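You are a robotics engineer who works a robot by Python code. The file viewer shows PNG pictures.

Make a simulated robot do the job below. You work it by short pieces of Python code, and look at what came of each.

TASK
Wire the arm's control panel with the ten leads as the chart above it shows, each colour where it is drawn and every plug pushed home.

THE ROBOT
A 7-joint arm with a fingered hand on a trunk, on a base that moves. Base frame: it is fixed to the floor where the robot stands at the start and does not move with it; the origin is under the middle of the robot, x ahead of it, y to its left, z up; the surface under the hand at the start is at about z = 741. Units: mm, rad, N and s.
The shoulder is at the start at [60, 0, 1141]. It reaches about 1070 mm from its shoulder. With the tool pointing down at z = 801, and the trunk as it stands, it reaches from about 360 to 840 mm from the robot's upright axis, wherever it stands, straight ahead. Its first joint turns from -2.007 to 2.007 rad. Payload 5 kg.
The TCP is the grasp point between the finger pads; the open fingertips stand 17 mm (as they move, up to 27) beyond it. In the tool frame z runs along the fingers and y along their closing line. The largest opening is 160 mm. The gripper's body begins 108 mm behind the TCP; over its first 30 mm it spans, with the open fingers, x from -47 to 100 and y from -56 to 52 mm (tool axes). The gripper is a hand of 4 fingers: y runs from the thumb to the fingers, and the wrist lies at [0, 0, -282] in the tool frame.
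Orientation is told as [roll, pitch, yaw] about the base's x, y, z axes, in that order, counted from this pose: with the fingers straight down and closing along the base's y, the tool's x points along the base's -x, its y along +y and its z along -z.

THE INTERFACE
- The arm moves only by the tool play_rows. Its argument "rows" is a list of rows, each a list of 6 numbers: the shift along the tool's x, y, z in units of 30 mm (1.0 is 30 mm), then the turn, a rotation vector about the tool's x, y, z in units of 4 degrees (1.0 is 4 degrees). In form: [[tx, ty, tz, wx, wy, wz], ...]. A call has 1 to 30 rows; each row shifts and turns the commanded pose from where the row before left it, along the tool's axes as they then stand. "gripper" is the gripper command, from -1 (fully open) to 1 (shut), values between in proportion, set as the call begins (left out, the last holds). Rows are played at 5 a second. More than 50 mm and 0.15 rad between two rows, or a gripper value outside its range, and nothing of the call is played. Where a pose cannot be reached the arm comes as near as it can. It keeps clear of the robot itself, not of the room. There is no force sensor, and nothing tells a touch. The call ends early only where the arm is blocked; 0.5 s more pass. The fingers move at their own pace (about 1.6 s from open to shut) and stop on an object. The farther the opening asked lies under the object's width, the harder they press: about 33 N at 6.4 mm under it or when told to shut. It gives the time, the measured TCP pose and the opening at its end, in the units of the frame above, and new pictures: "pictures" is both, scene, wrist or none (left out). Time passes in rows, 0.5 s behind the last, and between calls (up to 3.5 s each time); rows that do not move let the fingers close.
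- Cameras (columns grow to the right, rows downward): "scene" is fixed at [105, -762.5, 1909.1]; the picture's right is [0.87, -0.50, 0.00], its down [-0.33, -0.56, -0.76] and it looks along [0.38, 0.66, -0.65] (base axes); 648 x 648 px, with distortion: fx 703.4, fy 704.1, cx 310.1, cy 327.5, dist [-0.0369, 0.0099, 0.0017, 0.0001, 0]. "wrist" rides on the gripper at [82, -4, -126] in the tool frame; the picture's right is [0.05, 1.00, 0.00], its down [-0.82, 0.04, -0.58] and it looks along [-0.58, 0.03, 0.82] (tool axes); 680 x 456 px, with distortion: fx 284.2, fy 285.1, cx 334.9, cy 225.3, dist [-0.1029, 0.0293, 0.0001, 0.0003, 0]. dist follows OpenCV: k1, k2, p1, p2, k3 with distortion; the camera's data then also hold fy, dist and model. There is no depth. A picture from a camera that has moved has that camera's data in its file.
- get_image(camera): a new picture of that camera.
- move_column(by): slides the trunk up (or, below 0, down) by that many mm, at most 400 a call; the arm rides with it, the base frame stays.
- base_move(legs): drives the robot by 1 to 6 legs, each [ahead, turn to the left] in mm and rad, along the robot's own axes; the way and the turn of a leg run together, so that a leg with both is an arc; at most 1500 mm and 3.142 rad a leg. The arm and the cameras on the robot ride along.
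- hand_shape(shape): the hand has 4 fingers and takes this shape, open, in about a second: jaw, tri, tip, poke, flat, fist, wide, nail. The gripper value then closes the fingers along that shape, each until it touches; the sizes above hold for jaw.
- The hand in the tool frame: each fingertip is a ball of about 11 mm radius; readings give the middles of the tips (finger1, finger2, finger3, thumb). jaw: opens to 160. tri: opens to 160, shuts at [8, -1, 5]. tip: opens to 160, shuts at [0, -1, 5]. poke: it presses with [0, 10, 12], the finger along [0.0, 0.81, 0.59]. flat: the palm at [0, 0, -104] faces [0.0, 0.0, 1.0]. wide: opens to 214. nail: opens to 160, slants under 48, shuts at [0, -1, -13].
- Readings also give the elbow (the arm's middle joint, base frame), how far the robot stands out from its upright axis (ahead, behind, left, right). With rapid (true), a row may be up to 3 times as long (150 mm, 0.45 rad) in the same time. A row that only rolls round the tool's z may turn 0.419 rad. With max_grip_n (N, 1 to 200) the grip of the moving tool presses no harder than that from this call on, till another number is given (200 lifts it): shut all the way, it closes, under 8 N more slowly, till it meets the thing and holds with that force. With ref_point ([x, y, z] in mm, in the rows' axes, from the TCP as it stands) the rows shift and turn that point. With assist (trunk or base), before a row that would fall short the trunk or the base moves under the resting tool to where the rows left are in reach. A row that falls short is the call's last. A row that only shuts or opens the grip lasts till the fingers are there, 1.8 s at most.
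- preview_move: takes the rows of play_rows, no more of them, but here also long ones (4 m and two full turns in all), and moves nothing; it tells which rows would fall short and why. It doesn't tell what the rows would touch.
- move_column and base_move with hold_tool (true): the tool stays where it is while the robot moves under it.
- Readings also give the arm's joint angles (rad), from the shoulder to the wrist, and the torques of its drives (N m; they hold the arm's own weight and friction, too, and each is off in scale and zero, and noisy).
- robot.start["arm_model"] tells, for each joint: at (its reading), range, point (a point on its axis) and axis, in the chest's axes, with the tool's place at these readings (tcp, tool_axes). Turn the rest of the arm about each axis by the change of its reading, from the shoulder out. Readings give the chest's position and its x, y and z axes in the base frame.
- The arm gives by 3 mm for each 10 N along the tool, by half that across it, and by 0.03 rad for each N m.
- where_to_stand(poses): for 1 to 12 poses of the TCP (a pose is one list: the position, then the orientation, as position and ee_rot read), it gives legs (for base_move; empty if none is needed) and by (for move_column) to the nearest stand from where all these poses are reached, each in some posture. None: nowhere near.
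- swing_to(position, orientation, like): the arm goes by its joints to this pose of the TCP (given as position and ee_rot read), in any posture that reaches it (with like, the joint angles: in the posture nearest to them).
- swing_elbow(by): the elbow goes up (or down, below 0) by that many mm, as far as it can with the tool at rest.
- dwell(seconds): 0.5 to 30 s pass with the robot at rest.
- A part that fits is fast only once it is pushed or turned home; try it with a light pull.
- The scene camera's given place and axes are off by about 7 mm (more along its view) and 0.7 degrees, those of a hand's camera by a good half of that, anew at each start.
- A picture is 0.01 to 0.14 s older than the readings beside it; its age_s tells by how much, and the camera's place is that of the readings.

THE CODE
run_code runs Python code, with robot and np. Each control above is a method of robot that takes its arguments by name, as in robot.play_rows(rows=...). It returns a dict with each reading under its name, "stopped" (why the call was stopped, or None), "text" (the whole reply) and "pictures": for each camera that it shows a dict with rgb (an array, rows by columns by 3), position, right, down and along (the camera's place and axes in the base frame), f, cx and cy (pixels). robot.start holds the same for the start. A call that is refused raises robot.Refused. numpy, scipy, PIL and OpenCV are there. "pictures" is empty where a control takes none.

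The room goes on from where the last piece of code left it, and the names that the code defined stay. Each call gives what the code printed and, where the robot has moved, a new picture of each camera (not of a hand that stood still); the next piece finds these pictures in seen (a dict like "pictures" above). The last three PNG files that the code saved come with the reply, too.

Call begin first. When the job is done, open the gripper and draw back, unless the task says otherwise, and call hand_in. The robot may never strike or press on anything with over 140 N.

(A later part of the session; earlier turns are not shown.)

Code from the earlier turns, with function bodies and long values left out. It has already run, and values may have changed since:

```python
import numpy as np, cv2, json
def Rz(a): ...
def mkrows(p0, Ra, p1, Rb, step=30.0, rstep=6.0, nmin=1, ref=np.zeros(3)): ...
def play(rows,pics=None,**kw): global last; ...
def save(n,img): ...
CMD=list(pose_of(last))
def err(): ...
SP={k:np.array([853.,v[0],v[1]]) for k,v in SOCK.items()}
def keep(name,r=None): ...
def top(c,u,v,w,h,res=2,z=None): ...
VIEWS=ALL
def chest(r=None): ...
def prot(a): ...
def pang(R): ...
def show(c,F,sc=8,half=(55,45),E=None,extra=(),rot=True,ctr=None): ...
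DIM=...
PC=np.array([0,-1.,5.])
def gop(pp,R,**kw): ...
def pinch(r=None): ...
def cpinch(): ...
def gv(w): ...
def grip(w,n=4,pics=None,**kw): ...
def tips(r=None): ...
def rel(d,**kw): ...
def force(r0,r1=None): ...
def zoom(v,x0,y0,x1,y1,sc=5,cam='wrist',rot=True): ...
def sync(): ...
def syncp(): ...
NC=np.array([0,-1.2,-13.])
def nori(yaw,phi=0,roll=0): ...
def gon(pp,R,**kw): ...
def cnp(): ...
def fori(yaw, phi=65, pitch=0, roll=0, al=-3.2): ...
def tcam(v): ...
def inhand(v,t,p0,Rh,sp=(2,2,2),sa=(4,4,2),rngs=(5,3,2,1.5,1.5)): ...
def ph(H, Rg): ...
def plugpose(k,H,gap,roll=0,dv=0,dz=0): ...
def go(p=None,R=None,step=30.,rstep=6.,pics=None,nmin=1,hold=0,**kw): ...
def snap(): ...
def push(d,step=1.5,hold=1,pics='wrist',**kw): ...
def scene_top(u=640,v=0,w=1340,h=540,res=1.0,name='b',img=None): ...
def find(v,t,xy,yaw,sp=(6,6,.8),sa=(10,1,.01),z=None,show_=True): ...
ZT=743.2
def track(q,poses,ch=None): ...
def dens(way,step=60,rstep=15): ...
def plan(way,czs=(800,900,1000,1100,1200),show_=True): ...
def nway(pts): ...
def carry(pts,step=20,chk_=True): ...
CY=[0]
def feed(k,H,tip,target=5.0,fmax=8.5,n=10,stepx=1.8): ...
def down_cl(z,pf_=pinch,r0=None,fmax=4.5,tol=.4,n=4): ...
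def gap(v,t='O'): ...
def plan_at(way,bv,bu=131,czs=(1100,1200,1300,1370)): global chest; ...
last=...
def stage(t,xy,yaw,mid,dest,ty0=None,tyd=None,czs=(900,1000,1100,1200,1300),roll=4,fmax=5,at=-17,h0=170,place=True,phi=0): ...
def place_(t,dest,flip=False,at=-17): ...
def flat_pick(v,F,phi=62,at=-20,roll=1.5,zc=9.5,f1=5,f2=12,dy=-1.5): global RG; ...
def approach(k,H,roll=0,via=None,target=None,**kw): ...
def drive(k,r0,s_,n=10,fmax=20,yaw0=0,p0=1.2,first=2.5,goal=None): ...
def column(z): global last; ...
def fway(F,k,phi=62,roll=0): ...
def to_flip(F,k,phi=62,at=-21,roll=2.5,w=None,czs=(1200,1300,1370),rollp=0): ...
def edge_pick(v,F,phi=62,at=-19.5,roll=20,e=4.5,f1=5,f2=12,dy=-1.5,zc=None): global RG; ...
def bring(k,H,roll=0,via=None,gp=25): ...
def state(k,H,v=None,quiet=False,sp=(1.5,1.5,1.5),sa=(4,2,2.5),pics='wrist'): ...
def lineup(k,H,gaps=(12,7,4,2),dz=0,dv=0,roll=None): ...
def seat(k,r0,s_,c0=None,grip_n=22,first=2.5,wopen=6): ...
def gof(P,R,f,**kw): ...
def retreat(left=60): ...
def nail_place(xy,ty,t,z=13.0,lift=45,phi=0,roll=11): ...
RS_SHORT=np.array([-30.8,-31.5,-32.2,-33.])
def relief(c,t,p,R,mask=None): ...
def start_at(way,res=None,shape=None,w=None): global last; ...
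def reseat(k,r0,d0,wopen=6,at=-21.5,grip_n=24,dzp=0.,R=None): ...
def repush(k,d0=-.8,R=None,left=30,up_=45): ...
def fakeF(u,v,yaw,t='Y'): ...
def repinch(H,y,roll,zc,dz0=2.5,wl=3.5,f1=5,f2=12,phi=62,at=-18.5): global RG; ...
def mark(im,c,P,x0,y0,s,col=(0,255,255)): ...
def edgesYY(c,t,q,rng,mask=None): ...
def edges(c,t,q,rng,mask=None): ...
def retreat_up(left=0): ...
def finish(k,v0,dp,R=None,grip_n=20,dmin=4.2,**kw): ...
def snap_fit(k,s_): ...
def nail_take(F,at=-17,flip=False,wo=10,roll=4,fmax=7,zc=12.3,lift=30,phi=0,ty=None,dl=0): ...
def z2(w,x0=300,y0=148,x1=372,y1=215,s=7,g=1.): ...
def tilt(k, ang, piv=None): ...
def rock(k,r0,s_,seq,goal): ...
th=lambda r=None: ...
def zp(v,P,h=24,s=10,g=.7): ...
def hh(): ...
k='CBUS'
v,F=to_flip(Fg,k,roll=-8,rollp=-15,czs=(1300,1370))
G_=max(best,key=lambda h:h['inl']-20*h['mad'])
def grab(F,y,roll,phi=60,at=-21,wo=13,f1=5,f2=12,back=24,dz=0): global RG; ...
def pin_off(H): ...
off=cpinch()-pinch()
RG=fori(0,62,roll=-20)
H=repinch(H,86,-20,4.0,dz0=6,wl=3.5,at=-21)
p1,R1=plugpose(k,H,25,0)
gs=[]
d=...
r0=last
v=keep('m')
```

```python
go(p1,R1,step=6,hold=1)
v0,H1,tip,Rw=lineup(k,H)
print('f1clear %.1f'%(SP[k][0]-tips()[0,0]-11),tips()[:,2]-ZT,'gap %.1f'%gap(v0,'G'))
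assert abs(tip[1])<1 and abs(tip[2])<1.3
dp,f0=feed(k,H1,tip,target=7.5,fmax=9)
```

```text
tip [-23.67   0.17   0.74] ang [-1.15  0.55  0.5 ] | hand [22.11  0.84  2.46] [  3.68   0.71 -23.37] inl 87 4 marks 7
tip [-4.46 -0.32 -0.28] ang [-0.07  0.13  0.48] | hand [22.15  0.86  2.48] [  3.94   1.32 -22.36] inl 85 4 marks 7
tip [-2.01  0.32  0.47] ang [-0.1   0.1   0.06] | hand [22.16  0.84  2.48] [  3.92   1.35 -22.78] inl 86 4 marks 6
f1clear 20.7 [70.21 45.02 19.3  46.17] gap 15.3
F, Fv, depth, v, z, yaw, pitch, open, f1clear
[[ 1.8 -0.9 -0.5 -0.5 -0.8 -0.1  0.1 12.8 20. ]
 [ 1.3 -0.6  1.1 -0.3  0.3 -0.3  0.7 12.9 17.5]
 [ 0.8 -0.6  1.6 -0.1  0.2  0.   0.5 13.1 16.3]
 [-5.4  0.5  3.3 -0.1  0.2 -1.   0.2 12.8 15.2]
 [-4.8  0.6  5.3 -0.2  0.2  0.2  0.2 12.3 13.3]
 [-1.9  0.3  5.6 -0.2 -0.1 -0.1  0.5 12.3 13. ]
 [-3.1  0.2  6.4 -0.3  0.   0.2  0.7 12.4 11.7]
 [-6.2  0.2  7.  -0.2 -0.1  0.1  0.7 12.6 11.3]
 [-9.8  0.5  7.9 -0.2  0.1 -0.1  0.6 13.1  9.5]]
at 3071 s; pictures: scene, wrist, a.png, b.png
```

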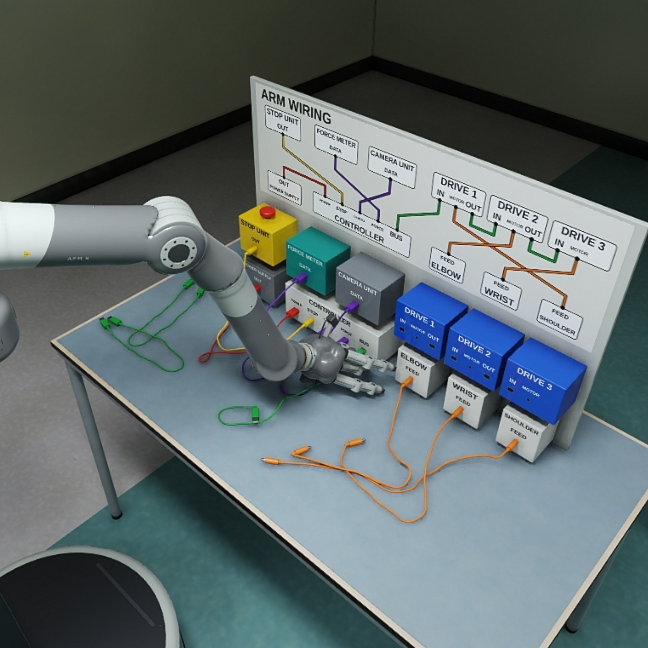

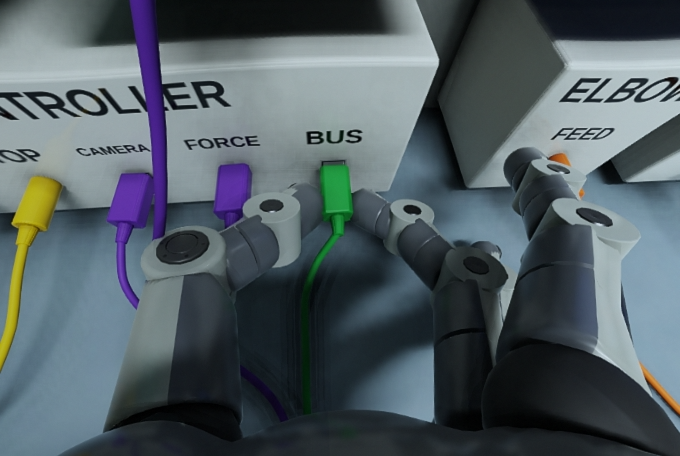

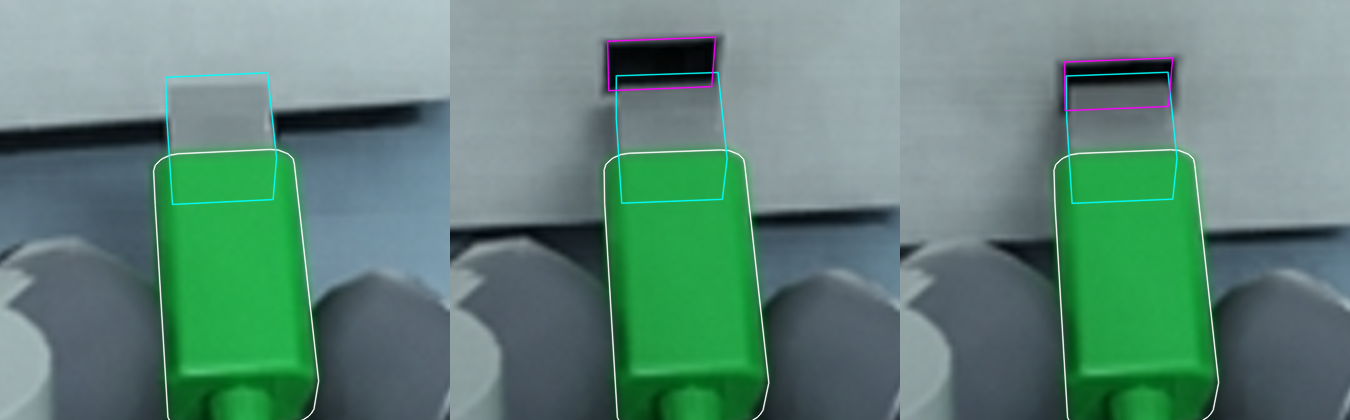

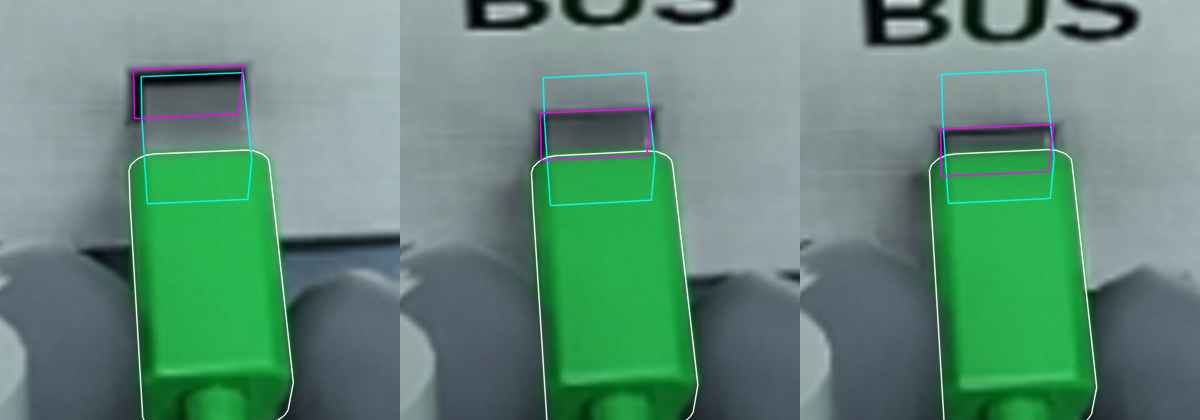

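```python
seat(k,v0['r'],dp-12,v0['cmd'][0],wopen=5)
```

```text
F(3) seat yaw pitch pinch inl
[[-10.2   1.2   2.7  -0.5   0.4   0.5 -21.1  81. ]
 [-14.1   1.7   3.2  -0.2   0.3   0.4 -20.2  82. ]
 [-17.1   0.6   3.4  -0.2   0.3   0.2 -19.7  78. ]
 [-25.    2.4   8.6  -0.3   0.5   0.4 -19.   79. ]]
f1clear 2.2 gap 14.8
eased [-2.81  0.81  1.86]
CBUS seat [-0.17 -0.27  0.02] ang [0.03 0.01 0.28] inl 146 marks 6 | pinch [-25.99   1.24  -2.53]
at 3080 s; pictures: scene, wrist, c.png
```

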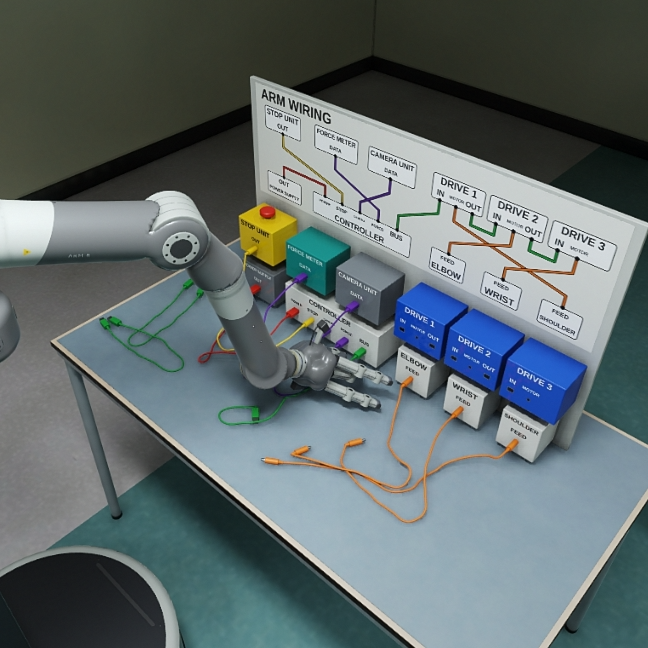

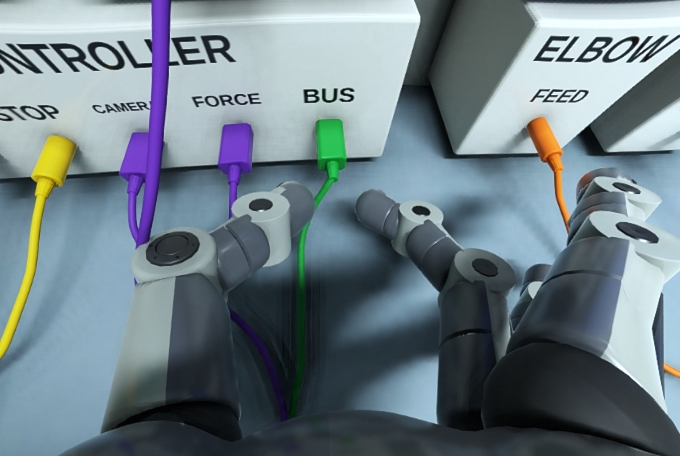

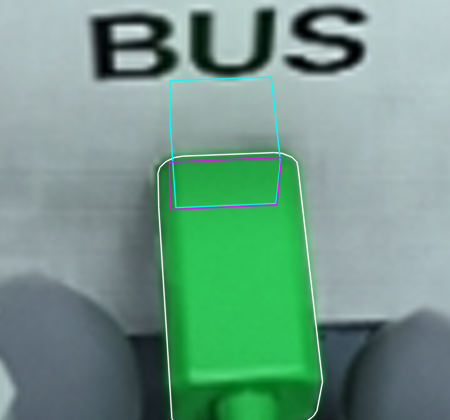

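```python
rel([-30,0,18],step=8);rel([-50,-5,45],step=12,pics='wrist');a=keep('x')
go(np.array([660,-10,960.]),fori(0,45),step=18);go(np.array([640,200,1010.]),fori(0,40),step=25)
scene_top(640,0,600,500,2,'b')
```

```text
at 3088 s; pictures: scene, wrist, b.png
```

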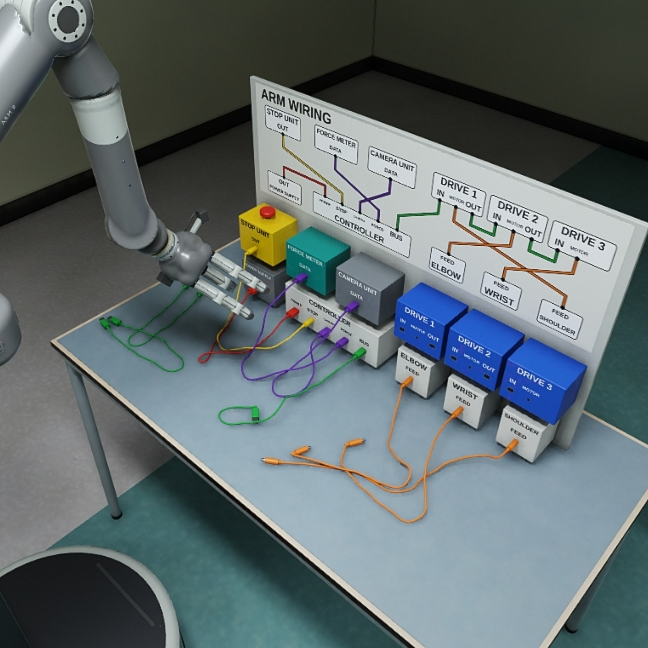

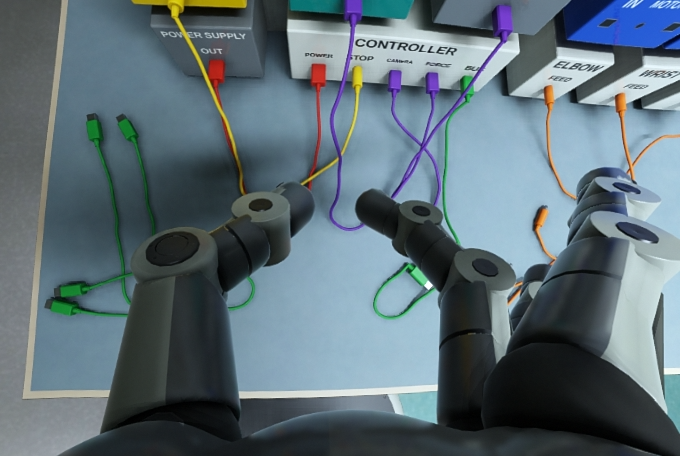

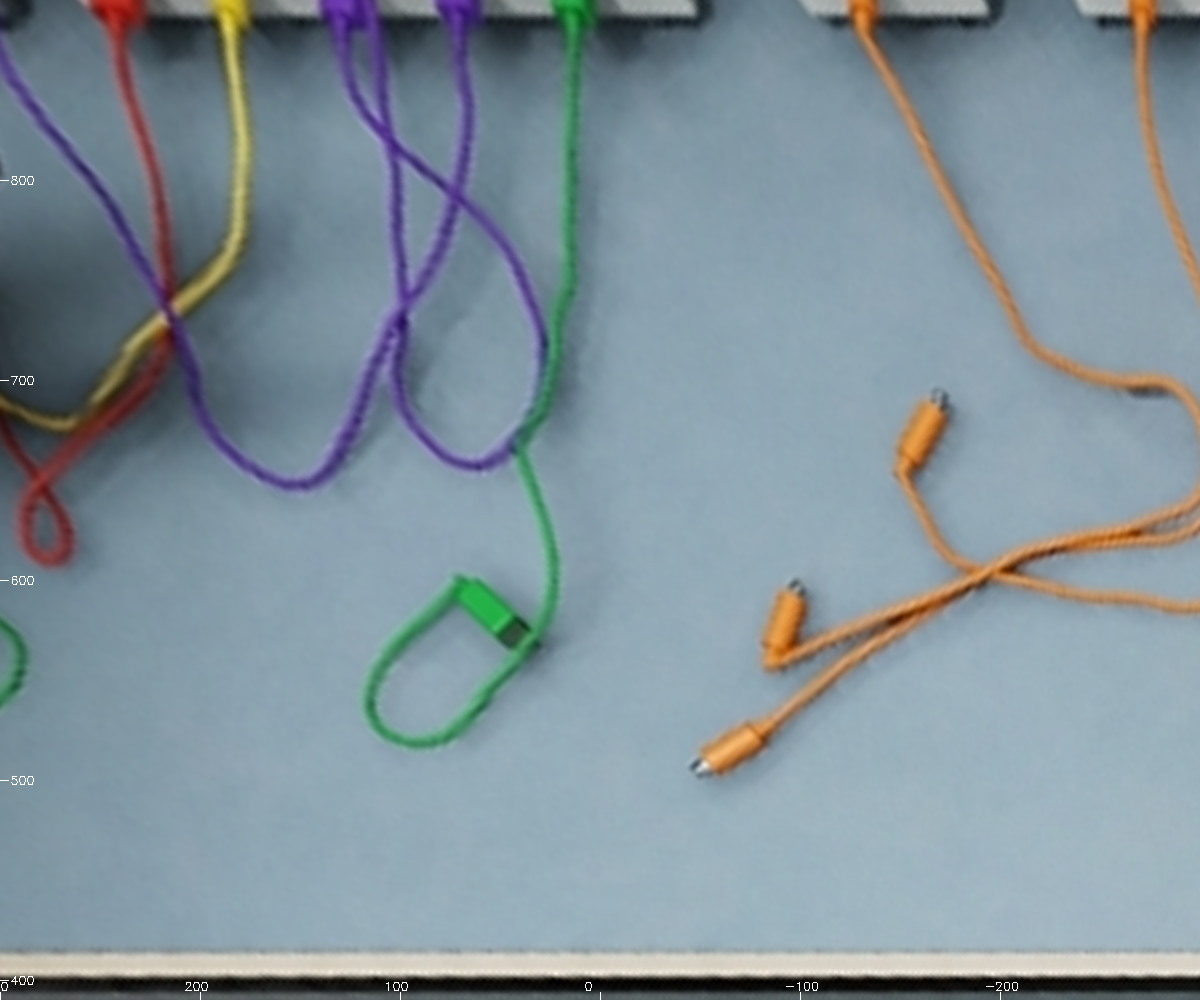

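```python
k='D1IN';RS=RS_SHORT
pts=[(587,57,170,62),(587,57,12,62),(590,70,45,100),(545,110,50,170),(480,140,50,230),(435,165,40,268),(418,165,32,275)]
way=nway(pts);res=plan(way,(850,900,1000))
start_at(way,res,'nail',DIM['G'][1]+10)
gon([587,57,ZT+55],nori(62),pics='wrist',hold=2,step=15);v=keep('pre')
F=find(v,'G',(576,45),-130)
save('a',show(v['cam'],F,4,(70,60),E=F['E'][0]));save('b',top(v['cam'],570,60,160,140,5))
```

```text
plan cz 850 margin -0.01 q6min 1.12 [ 0.26  0.24 -0.    1.52 -2.64 -1.66  0.72] [ 0.08 -0.11 -0.    2.3  -2.84 -1.12 -3.01]
plan cz 850 margin -0.04 q6min 1.12 [ 0.26  0.24 -0.    1.52 -0.5   1.66  2.87] [ 0.08 -0.11 -0.    2.3  -0.3   1.12 -0.48]
Traceback (most recent call last):
  File "code244", line 4, in <module>
    start_at(way,res,'nail',DIM['G'][1]+10)
    ~~~~~~~~^^^^^^^^^^^^^^^^^^^^^^^^^^^^^^^
  File "code181", line 4, in start_at
    if not res or res[0][3]<.03: raise RuntimeError('no plan')
                                 ^^^^^^^^^^^^^^^^^^^^^^^^^^^^^
RuntimeError: no plan
at 3088 s; pictures: none, as the robot has not moved
```

```python
Fg=stage('G',(576,45),-130,[(596,72,48,250),(575,115,45,310)],(545,135,340),ty0=230,czs=(900,1000),fmax=7,h0=160)
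```

```text
plan cz 1000 margin 0.51 q6min 0.75 [ 0.26  0.36 -0.    1.78 -0.32  1.18  0.11] [ 0.12  0.44  0.    2.05 -0.2   0.75 -1.54]
plan cz 900 margin 0.57 q6min 1.03 [ 0.26  0.27 -0.    1.63 -0.43  1.47  0.01] [ 0.12  0.27  0.    1.99 -0.28  1.03 -1.62]
swing [0.246, 0.363, -0.014, 1.782, -0.314, 1.168, 0.115] chest 1003.8
G p [573.17  41.81 750.29] ang [-133.65   -0.48   -0.  ] dim [28.  15.7 12.1  2.8] n 108 108 mad 0.12 sd [0.24 0.29 0.54 0.2  0.96 0.01]
down 11.4 [-0.18 -0.24  1.73] tips [22.29 11.64 22.41 10.35]
shut 9.7
up 9.7
margin 0.51 q6 0.74
Traceback (most recent call last):
  File "code245", line 1, in <module>
    Fg=stage('G',(576,45),-130,[(596,72,48,250),(575,115,45,310)],(545,135,340),ty0=230,czs=(900,1000),fmax=7,h0=160)
  File "code131", line 8, in stage
    carry([None]+pts[2:],step=16)
    ~~~~~^^^^^^^^^^^^^^^^^^^^^^^^
  File "code113", line 8, in carry
    for p,R in W_[1:]: go(p,R,step=step)
                       ~~^^^^^^^^^^^^^^^
  File "code40", line 9, in go
    sync();raise RuntimeError('move fell short %s %s %s | %s'%(e[0],e[1],r['joint angles'],r['text'][:200]))
           ^^^^^^^^^^^^^^^^^^^^^^^^^^^^^^^^^^^^^^^^^^^^^^^^^^^^^^^^^^^^^^^^^^^^^^^^^^^^^^^^^^^^^^^^^^^^^^^^^
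RuntimeError: move fell short [ 7.33 -7.98  1.5 ] [ 0.43 -0.17 -3.53] [0.478, 0.49, 0.405, 2.032, -0.497, 0.78, -1.253] | clock: 3114.5
position: [493.1, 280.7, 763.7]
ee_rot: [0.008, 0.0, -0.121]
opening: 9.7
shape: nail
fingertips: [[29.5, 93.4, 4.7], [0.9, 14.1, -12.6], [-30.2, 88.0, 7.2], [0.7, -20.0, -13.6]]
joint a
at 3115 s; pictures: scene, wrist, a.png
```

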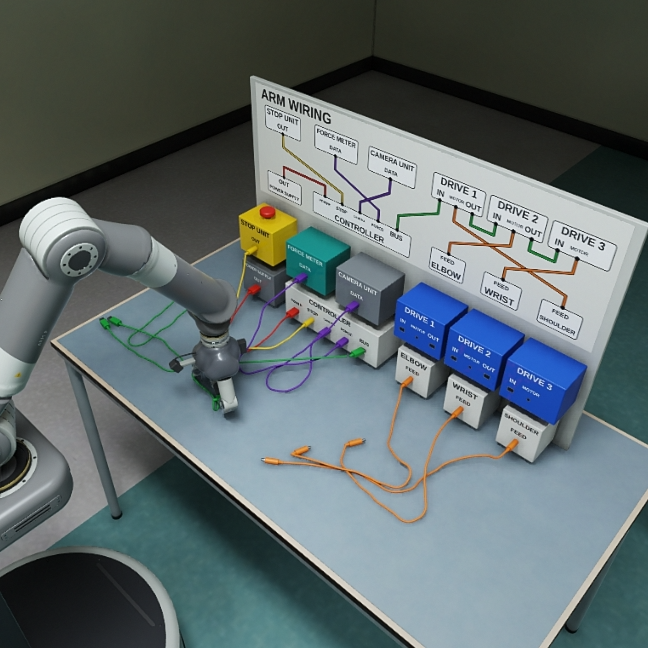

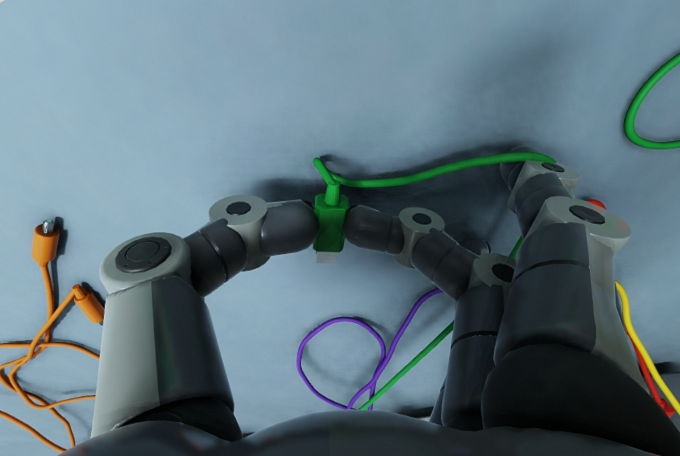

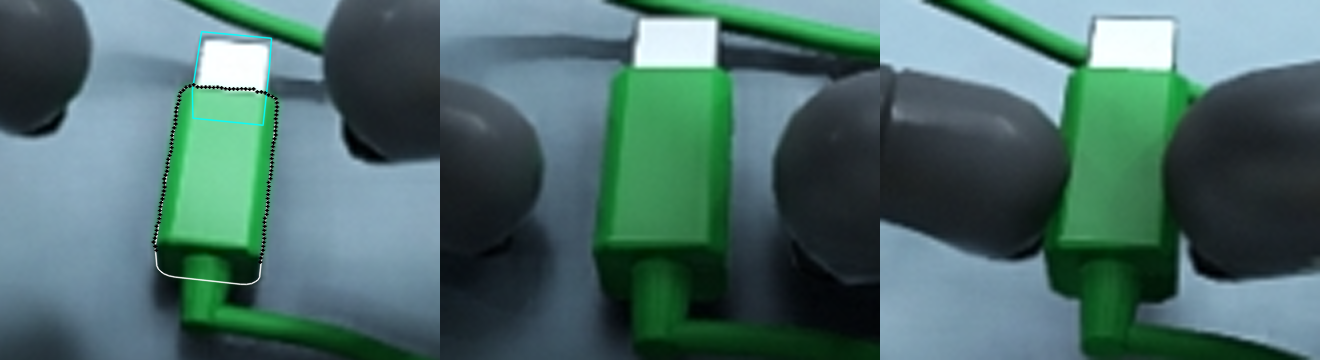

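```python
p=cnp();print(p,pang(CMD[1]@nori(0).T))
def gor(p,R,step=10,rstep=4,pics=None,hold=0):
    play(mkrows(CMD[0],CMD[1],p,R,step,rstep)+[[0]*6]*hold,pics);CMD[0],CMD[1]=np.array(p,float),R
R=nori(300);gor(np.array([580,100,ZT+40])-R@NC,R,hold=2,pics='both');print(err())
sync();v=keep('x')
scene_top(680,60,500,440,2,'b')
```

```text
[552.22 126.95 776.69] [-23.53  -0.     0.46]
(array([-4.32,  9.96, -2.3 ]), array([-0.16,  0.37,  3.52]))
at 3118 s; pictures: scene, wrist, b.png
```

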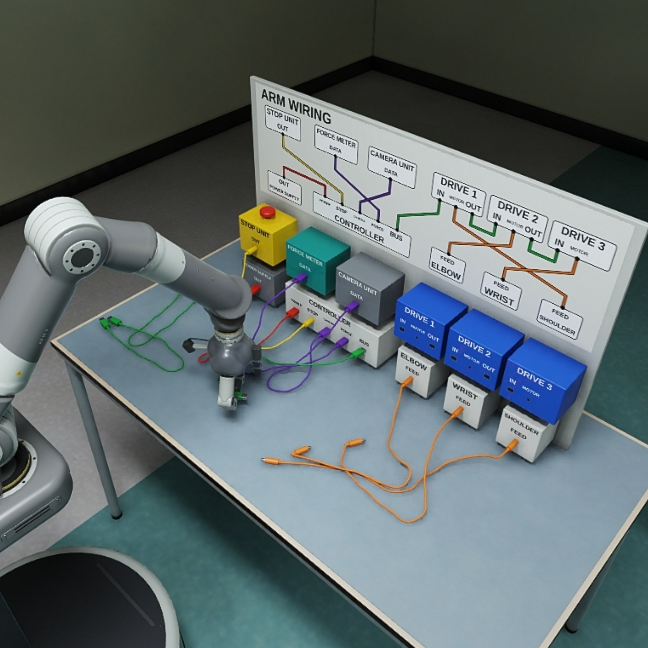

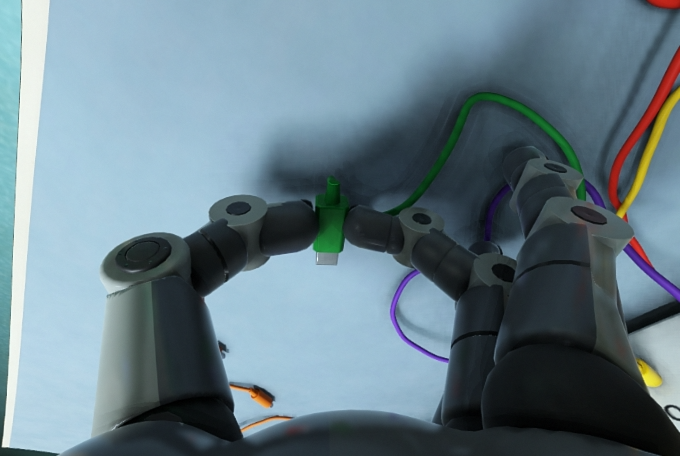

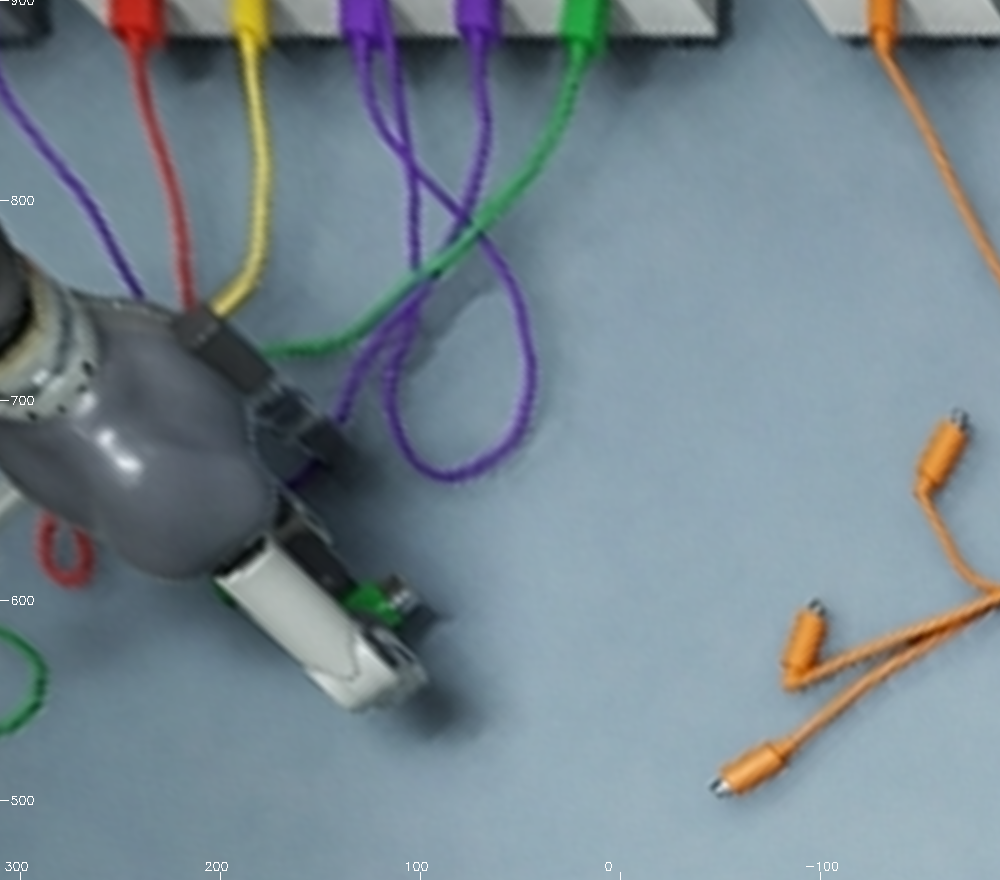

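```python
r0=last;syncp();R=nori(303,0,8);p=cnp()
gon(p+[-10,-8,70],R,step=8,hold=1,pics='both');print(force(r0),cnp())
```

```text
[-5.94  0.74  8.42] [565.8  101.94 850.91]
at 3120 s; pictures: scene, wrist
```

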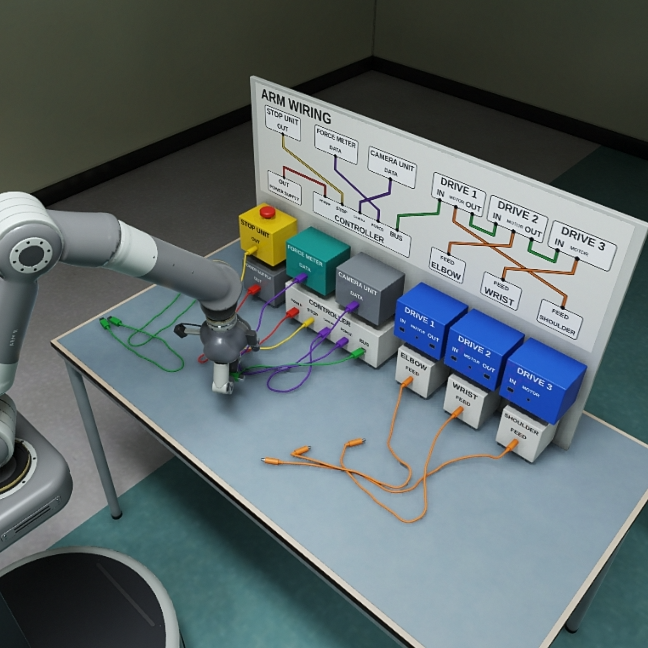

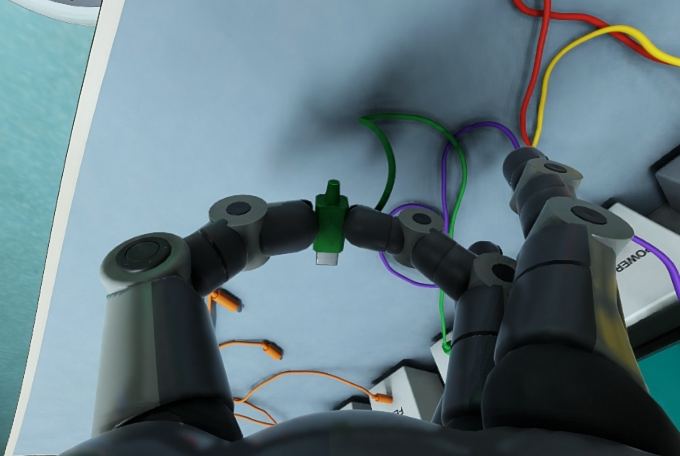

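```python
CY[0]=303
carry([None,(490,30,105,350),(455,10,85,395),(460,70,55,408),(468,125,34,412)],step=12)
Fg=place_('G',(468,125,412))
scene_top(640,60,500,500,2,'a')
```

```text
margin 0.09 q6 0.65
carried [0.737, 0.358, 0.627, 2.29, -0.569, 0.684, -2.461] 9.7
G p [477.48 135.51 748.71] ang [81.36  0.24 -0.  ] dim [28.  15.7 12.1  2.8] n 122 122 mad 0.14 sd [0.12 0.24 0.43 0.25 0.92 0.01]
e0 68.9
at 3135 s; pictures: scene, wrist, b.png, a.png
```

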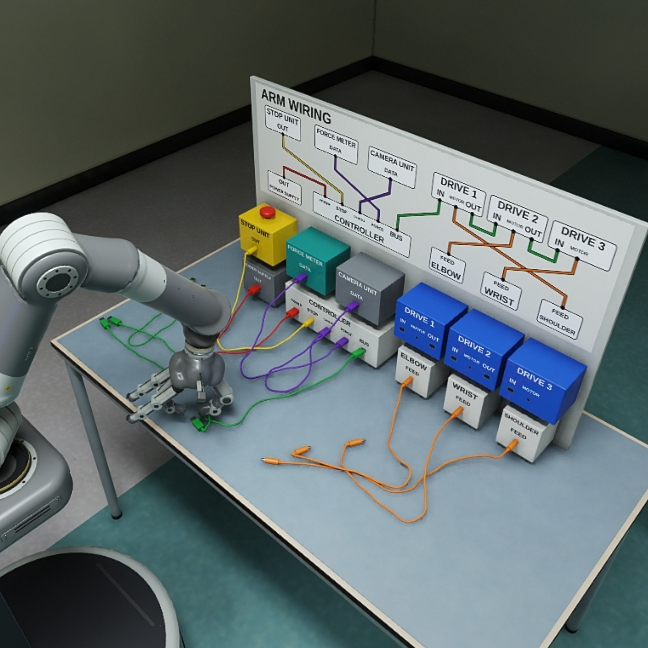

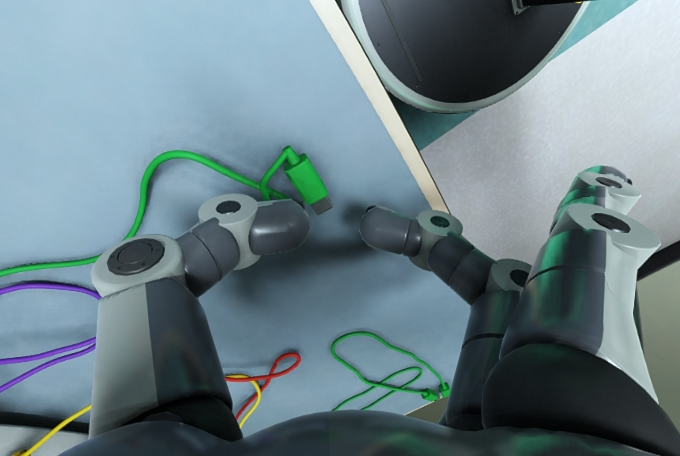

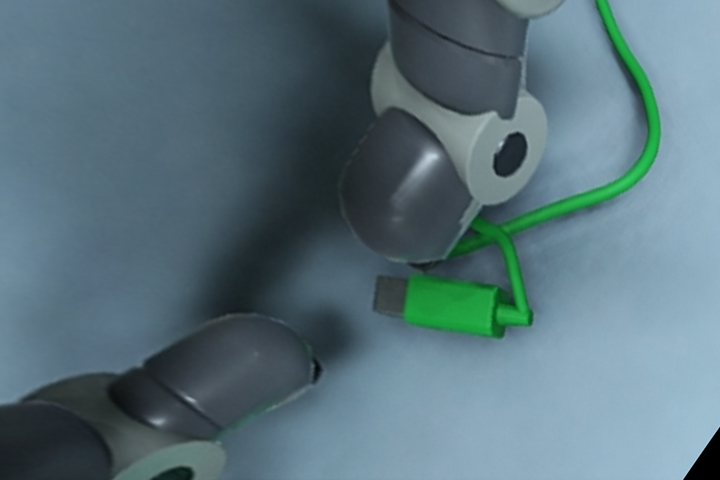

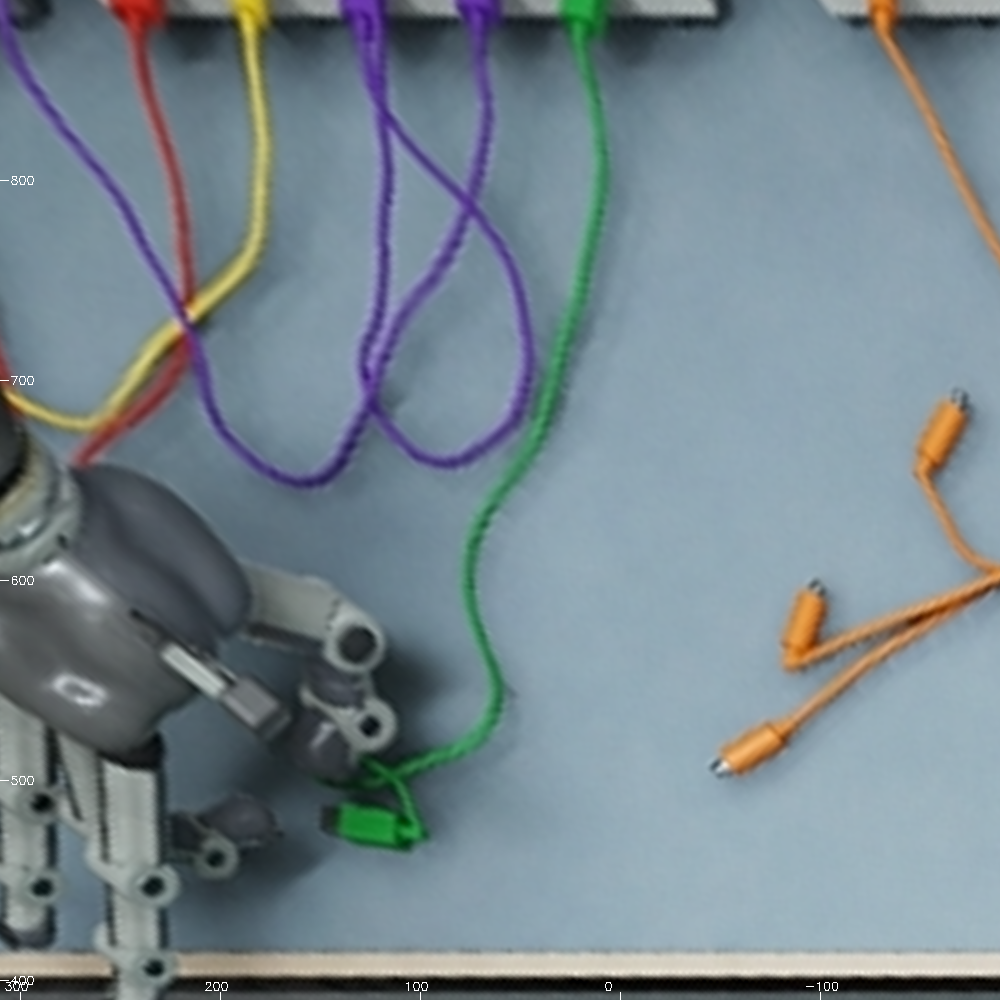

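```python
c=Fg['p']-14*Fg['R'][:,0]
way=nway([(c[0]+10,c[1],120,412),(c[0]+10,c[1],120,261),(c[0],c[1],55,261)])
mg,s6,qs=track(np.array(last['joint angles']),dens(way),chest());print(mg,s6)
for p,R in way: go(p,R,step=18)
v=snap();F=find(v,'G',Fg['p'],81);save('b',top(v['cam'],490,120,140,110,7))
```

```text
0.09759775313245367 0.7231190760286632
G p [478.5  134.18 749.53] ang [81.29  0.08  0.  ] dim [28.  15.7 12.1  2.8] n 94 94 mad 0.16 sd [0.09 0.38 0.56 0.22 0.96 0.01]
at 3144 s; pictures: scene, wrist, b.png
```

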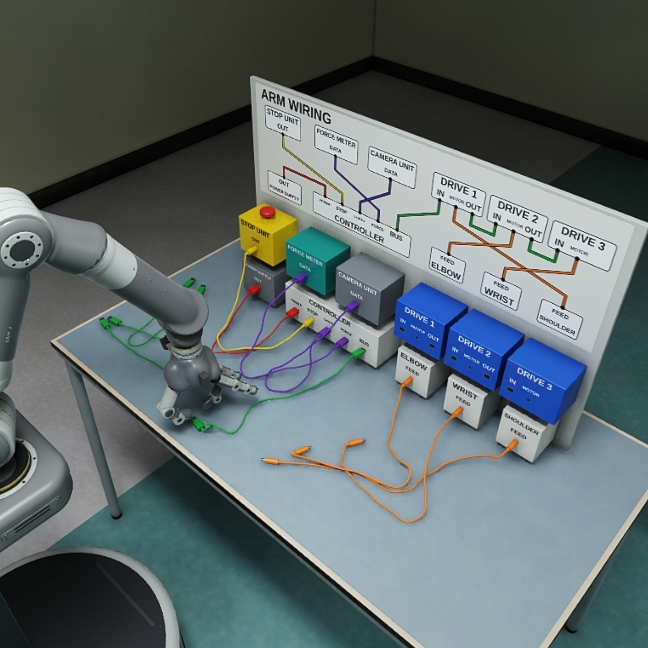

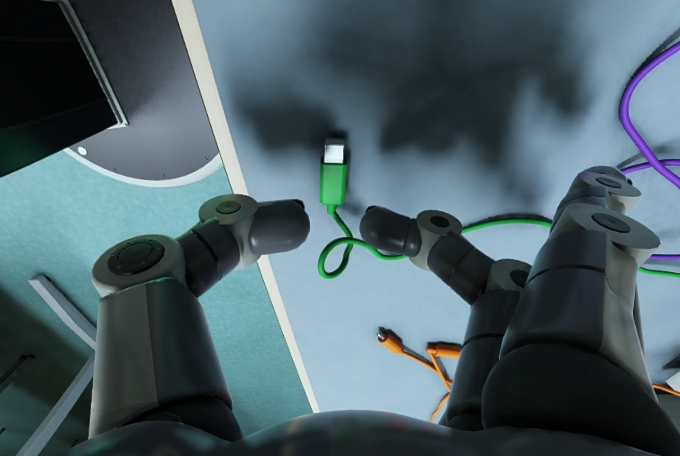

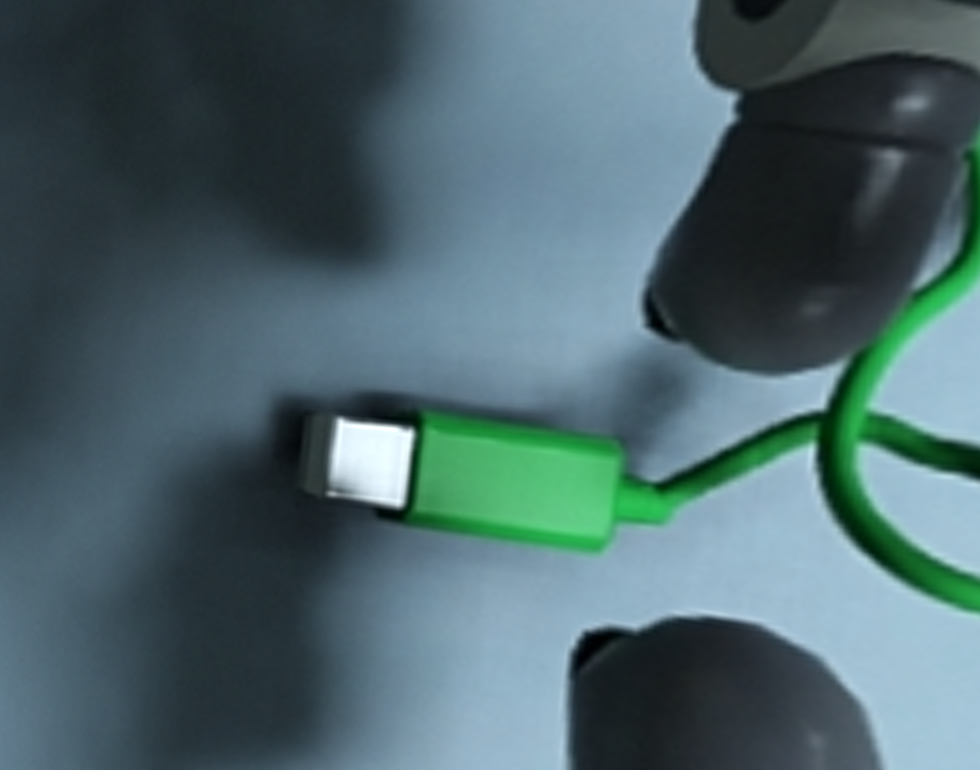

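```python
nail_take(F,at=-16.5,flip=True,wo=10,lift=18,roll=6);CY[0]=pang(F['R'])[0]+180
carry([None,(445,150,30,270),(424,160,28,274)],step=10)
push([0,0,-8],step=4,pics=None);push([-4,-10,0],step=4,pics=None)
Fg=place_('G',(420,150,274),True,at=-16.5)
```

```text
down 14.0 [-0.31  0.34  1.25] tips [26.62 15.79 29.71 12.93]
shut 10.4
up 10.4
margin 0.14 q6 0.57
carried [0.496, 0.253, 0.422, 2.423, -0.36, 0.572, -0.112] 10.4
G p [417.74 161.75 748.47] ang [124.17   0.49   0.  ] dim [28.  15.7 12.1  2.8] n 92 92 mad 0.08 sd [0.19 0.37 0.59 0.26 0.94 0.01]
e0 23.4
at 3162 s; pictures: scene, wrist, a.png, b.png
```

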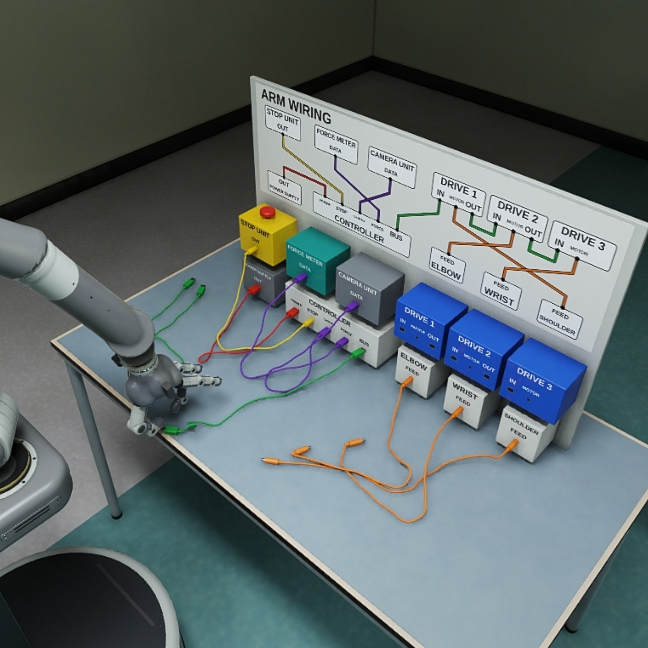

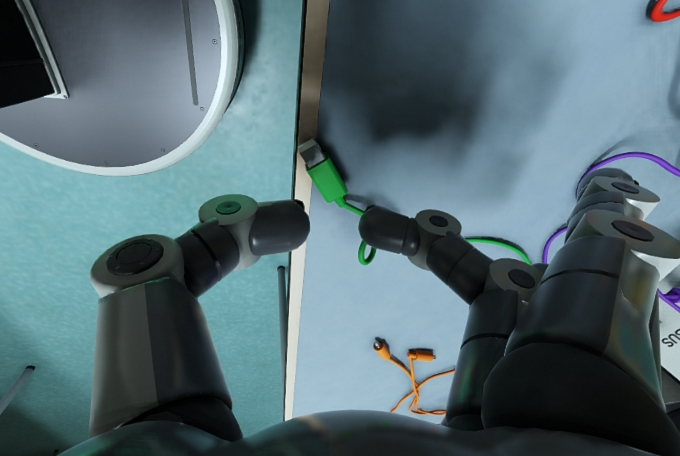

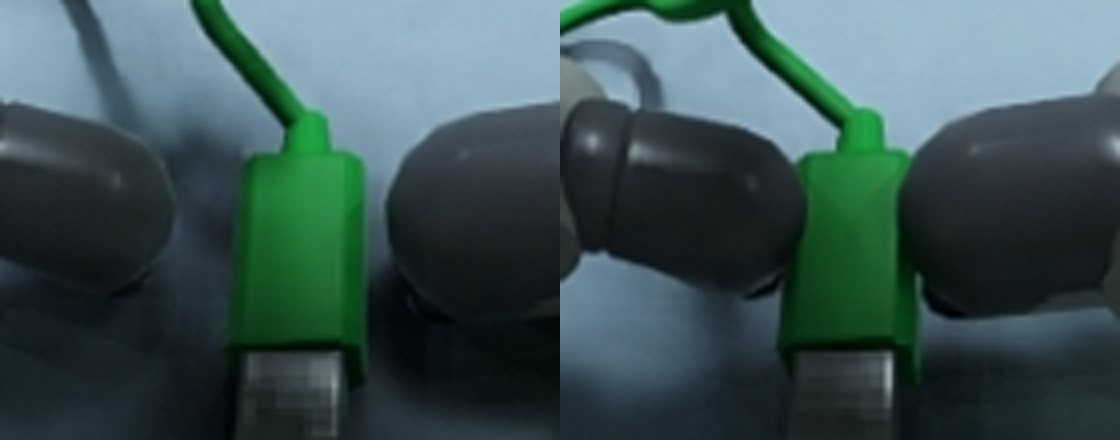

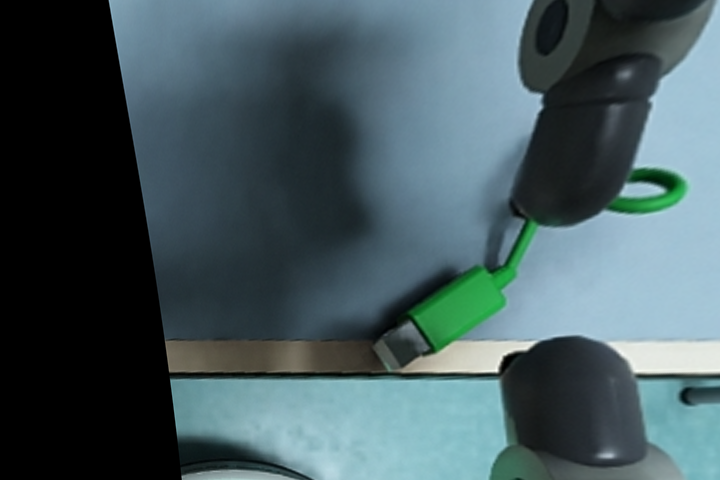

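```python
c=Fg['p']-17*Fg['R'][:,0]
way=nway([(425,150,60,274),(470,140,130,274),(470,140,130,124),(c[0],c[1],52,124)])
mg,s6,qs=track(np.array(last['joint angles']),dens(way),chest());print(mg,s6)
for p,R in way[1:]: go(p,R,step=18)
v=snap();F=find(v,'G',Fg['p'],124)
nail_take(F,at=-17,flip=False,wo=10,lift=40,roll=3);CY[0]=pang(F['R'])[0]
carry([None,(490,110,130,124),(555,70,180,135)],step=14)
ims=[]
for ty in (225,315,405):
    carry([None,(555,70,180,ty)],step=14);ims.append(robot.get_image(camera='scene')['pictures']['scene']['rgb'][270:470,170:400])
save('b',cv2.resize(np.hstack(ims),None,fx=2.2,fy=2.2,interpolation=cv2.INTER_CUBIC))
```

```text
0.16105975679128903 0.6538604721021049
G p [417.05 161.87 750.01] ang [124.09  -0.67   0.  ] dim [28.  15.7 12.1  2.8] n 129 129 mad 0.13 sd [0.15 0.2  0.38 0.19 0.92 0.01]
down 12.1 [ 0.7  -0.2  -0.71] tips [21.22 12.81 21.01 11.61]
shut 11.0
up 10.9
margin 0.16 q6 0.66
carried [0.49, 0.279, 0.281, 1.859, -0.431, 1.208, 1.855] 10.9
margin 0.57 q6 1.19
carried [0.684, 0.305, 0.51, 1.859, -0.511, 1.213, 0.347] 10.9
margin 0.57 q6 1.19
carried [0.887, 0.351, 0.763, 1.859, -0.623, 1.239, -1.141] 10.9
margin 0.06 q6 1.19
carried [1.103, 0.457, 1.061, 1.864, -0.815, 1.293, -2.583] 10.9
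at 3197 s; pictures: scene, wrist, a.png, b.png
```

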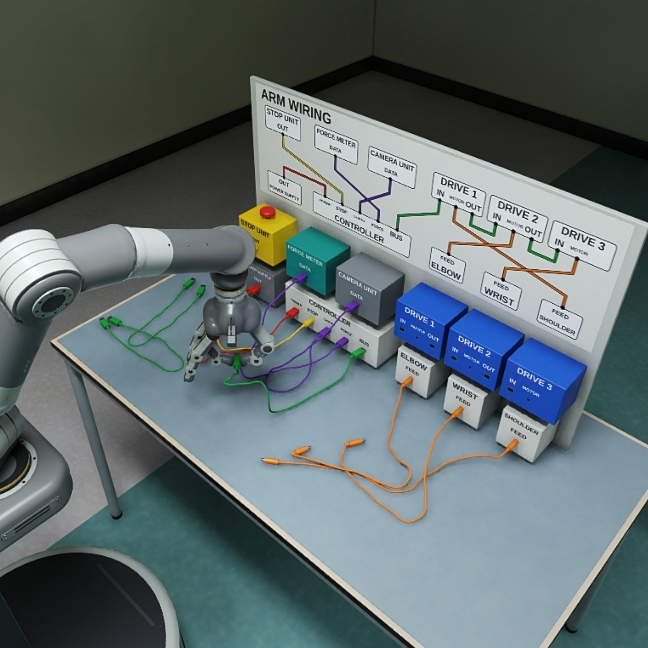

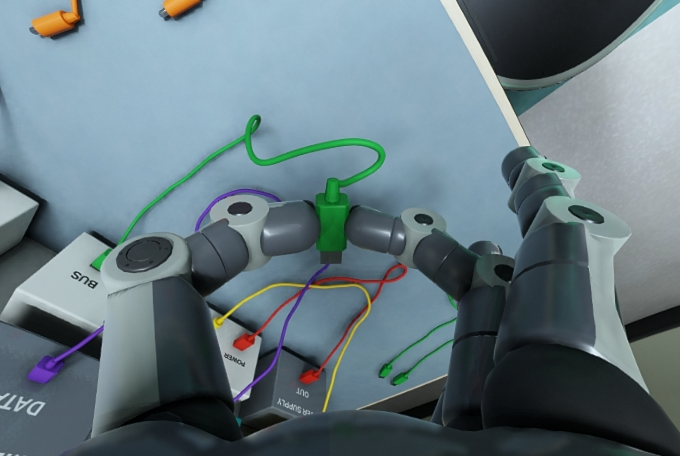

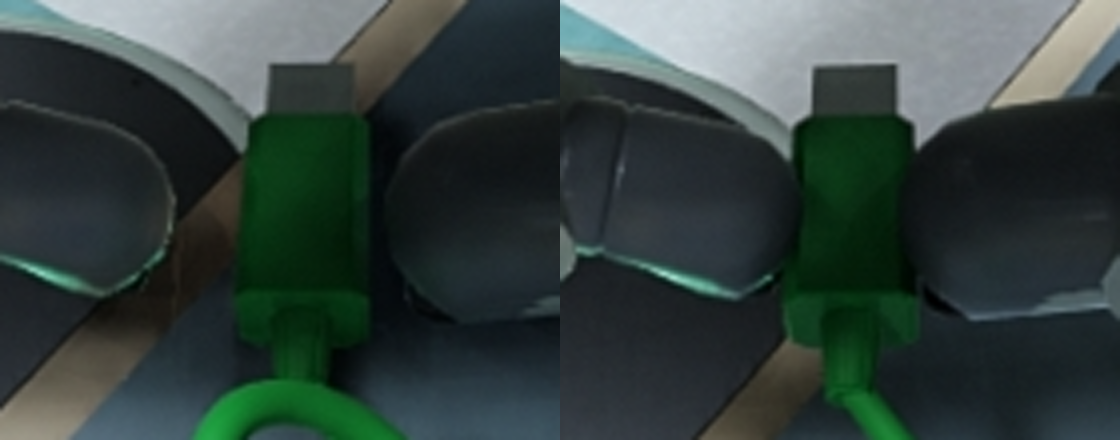

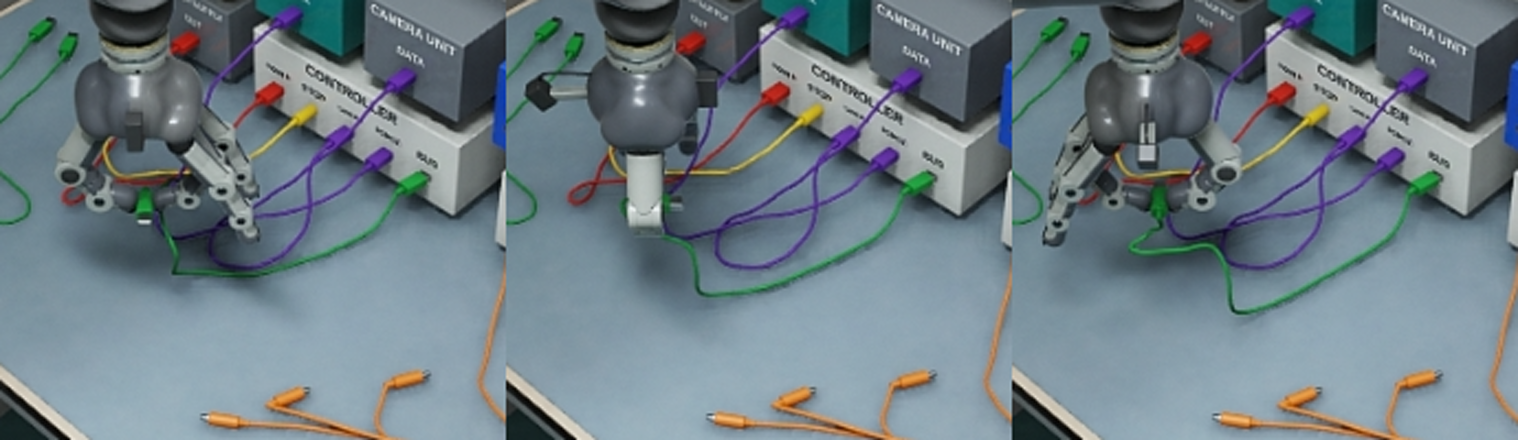

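```python
carry([None,(490,70,130,405),(450,90,70,408),(455,135,34,412)],step=12)
Fg=place_('G',(458,135,412))
scene_top(640,60,500,500,2,'a')
```

```text
margin 0.06 q6 0.62
carried [1.042, 0.475, 0.995, 2.321, -0.873, 0.784, -2.231] 11.0
G p [474.41 133.74 748.3 ] ang [15.53  0.77 -0.  ] dim [28.  15.7 12.1  2.8] n 99 63 mad 0.33 sd [0.14 0.33 0.63 0.43 0.92 0.01]
e0 49.5
at 3208 s; pictures: scene, wrist, b.png, a.png
```

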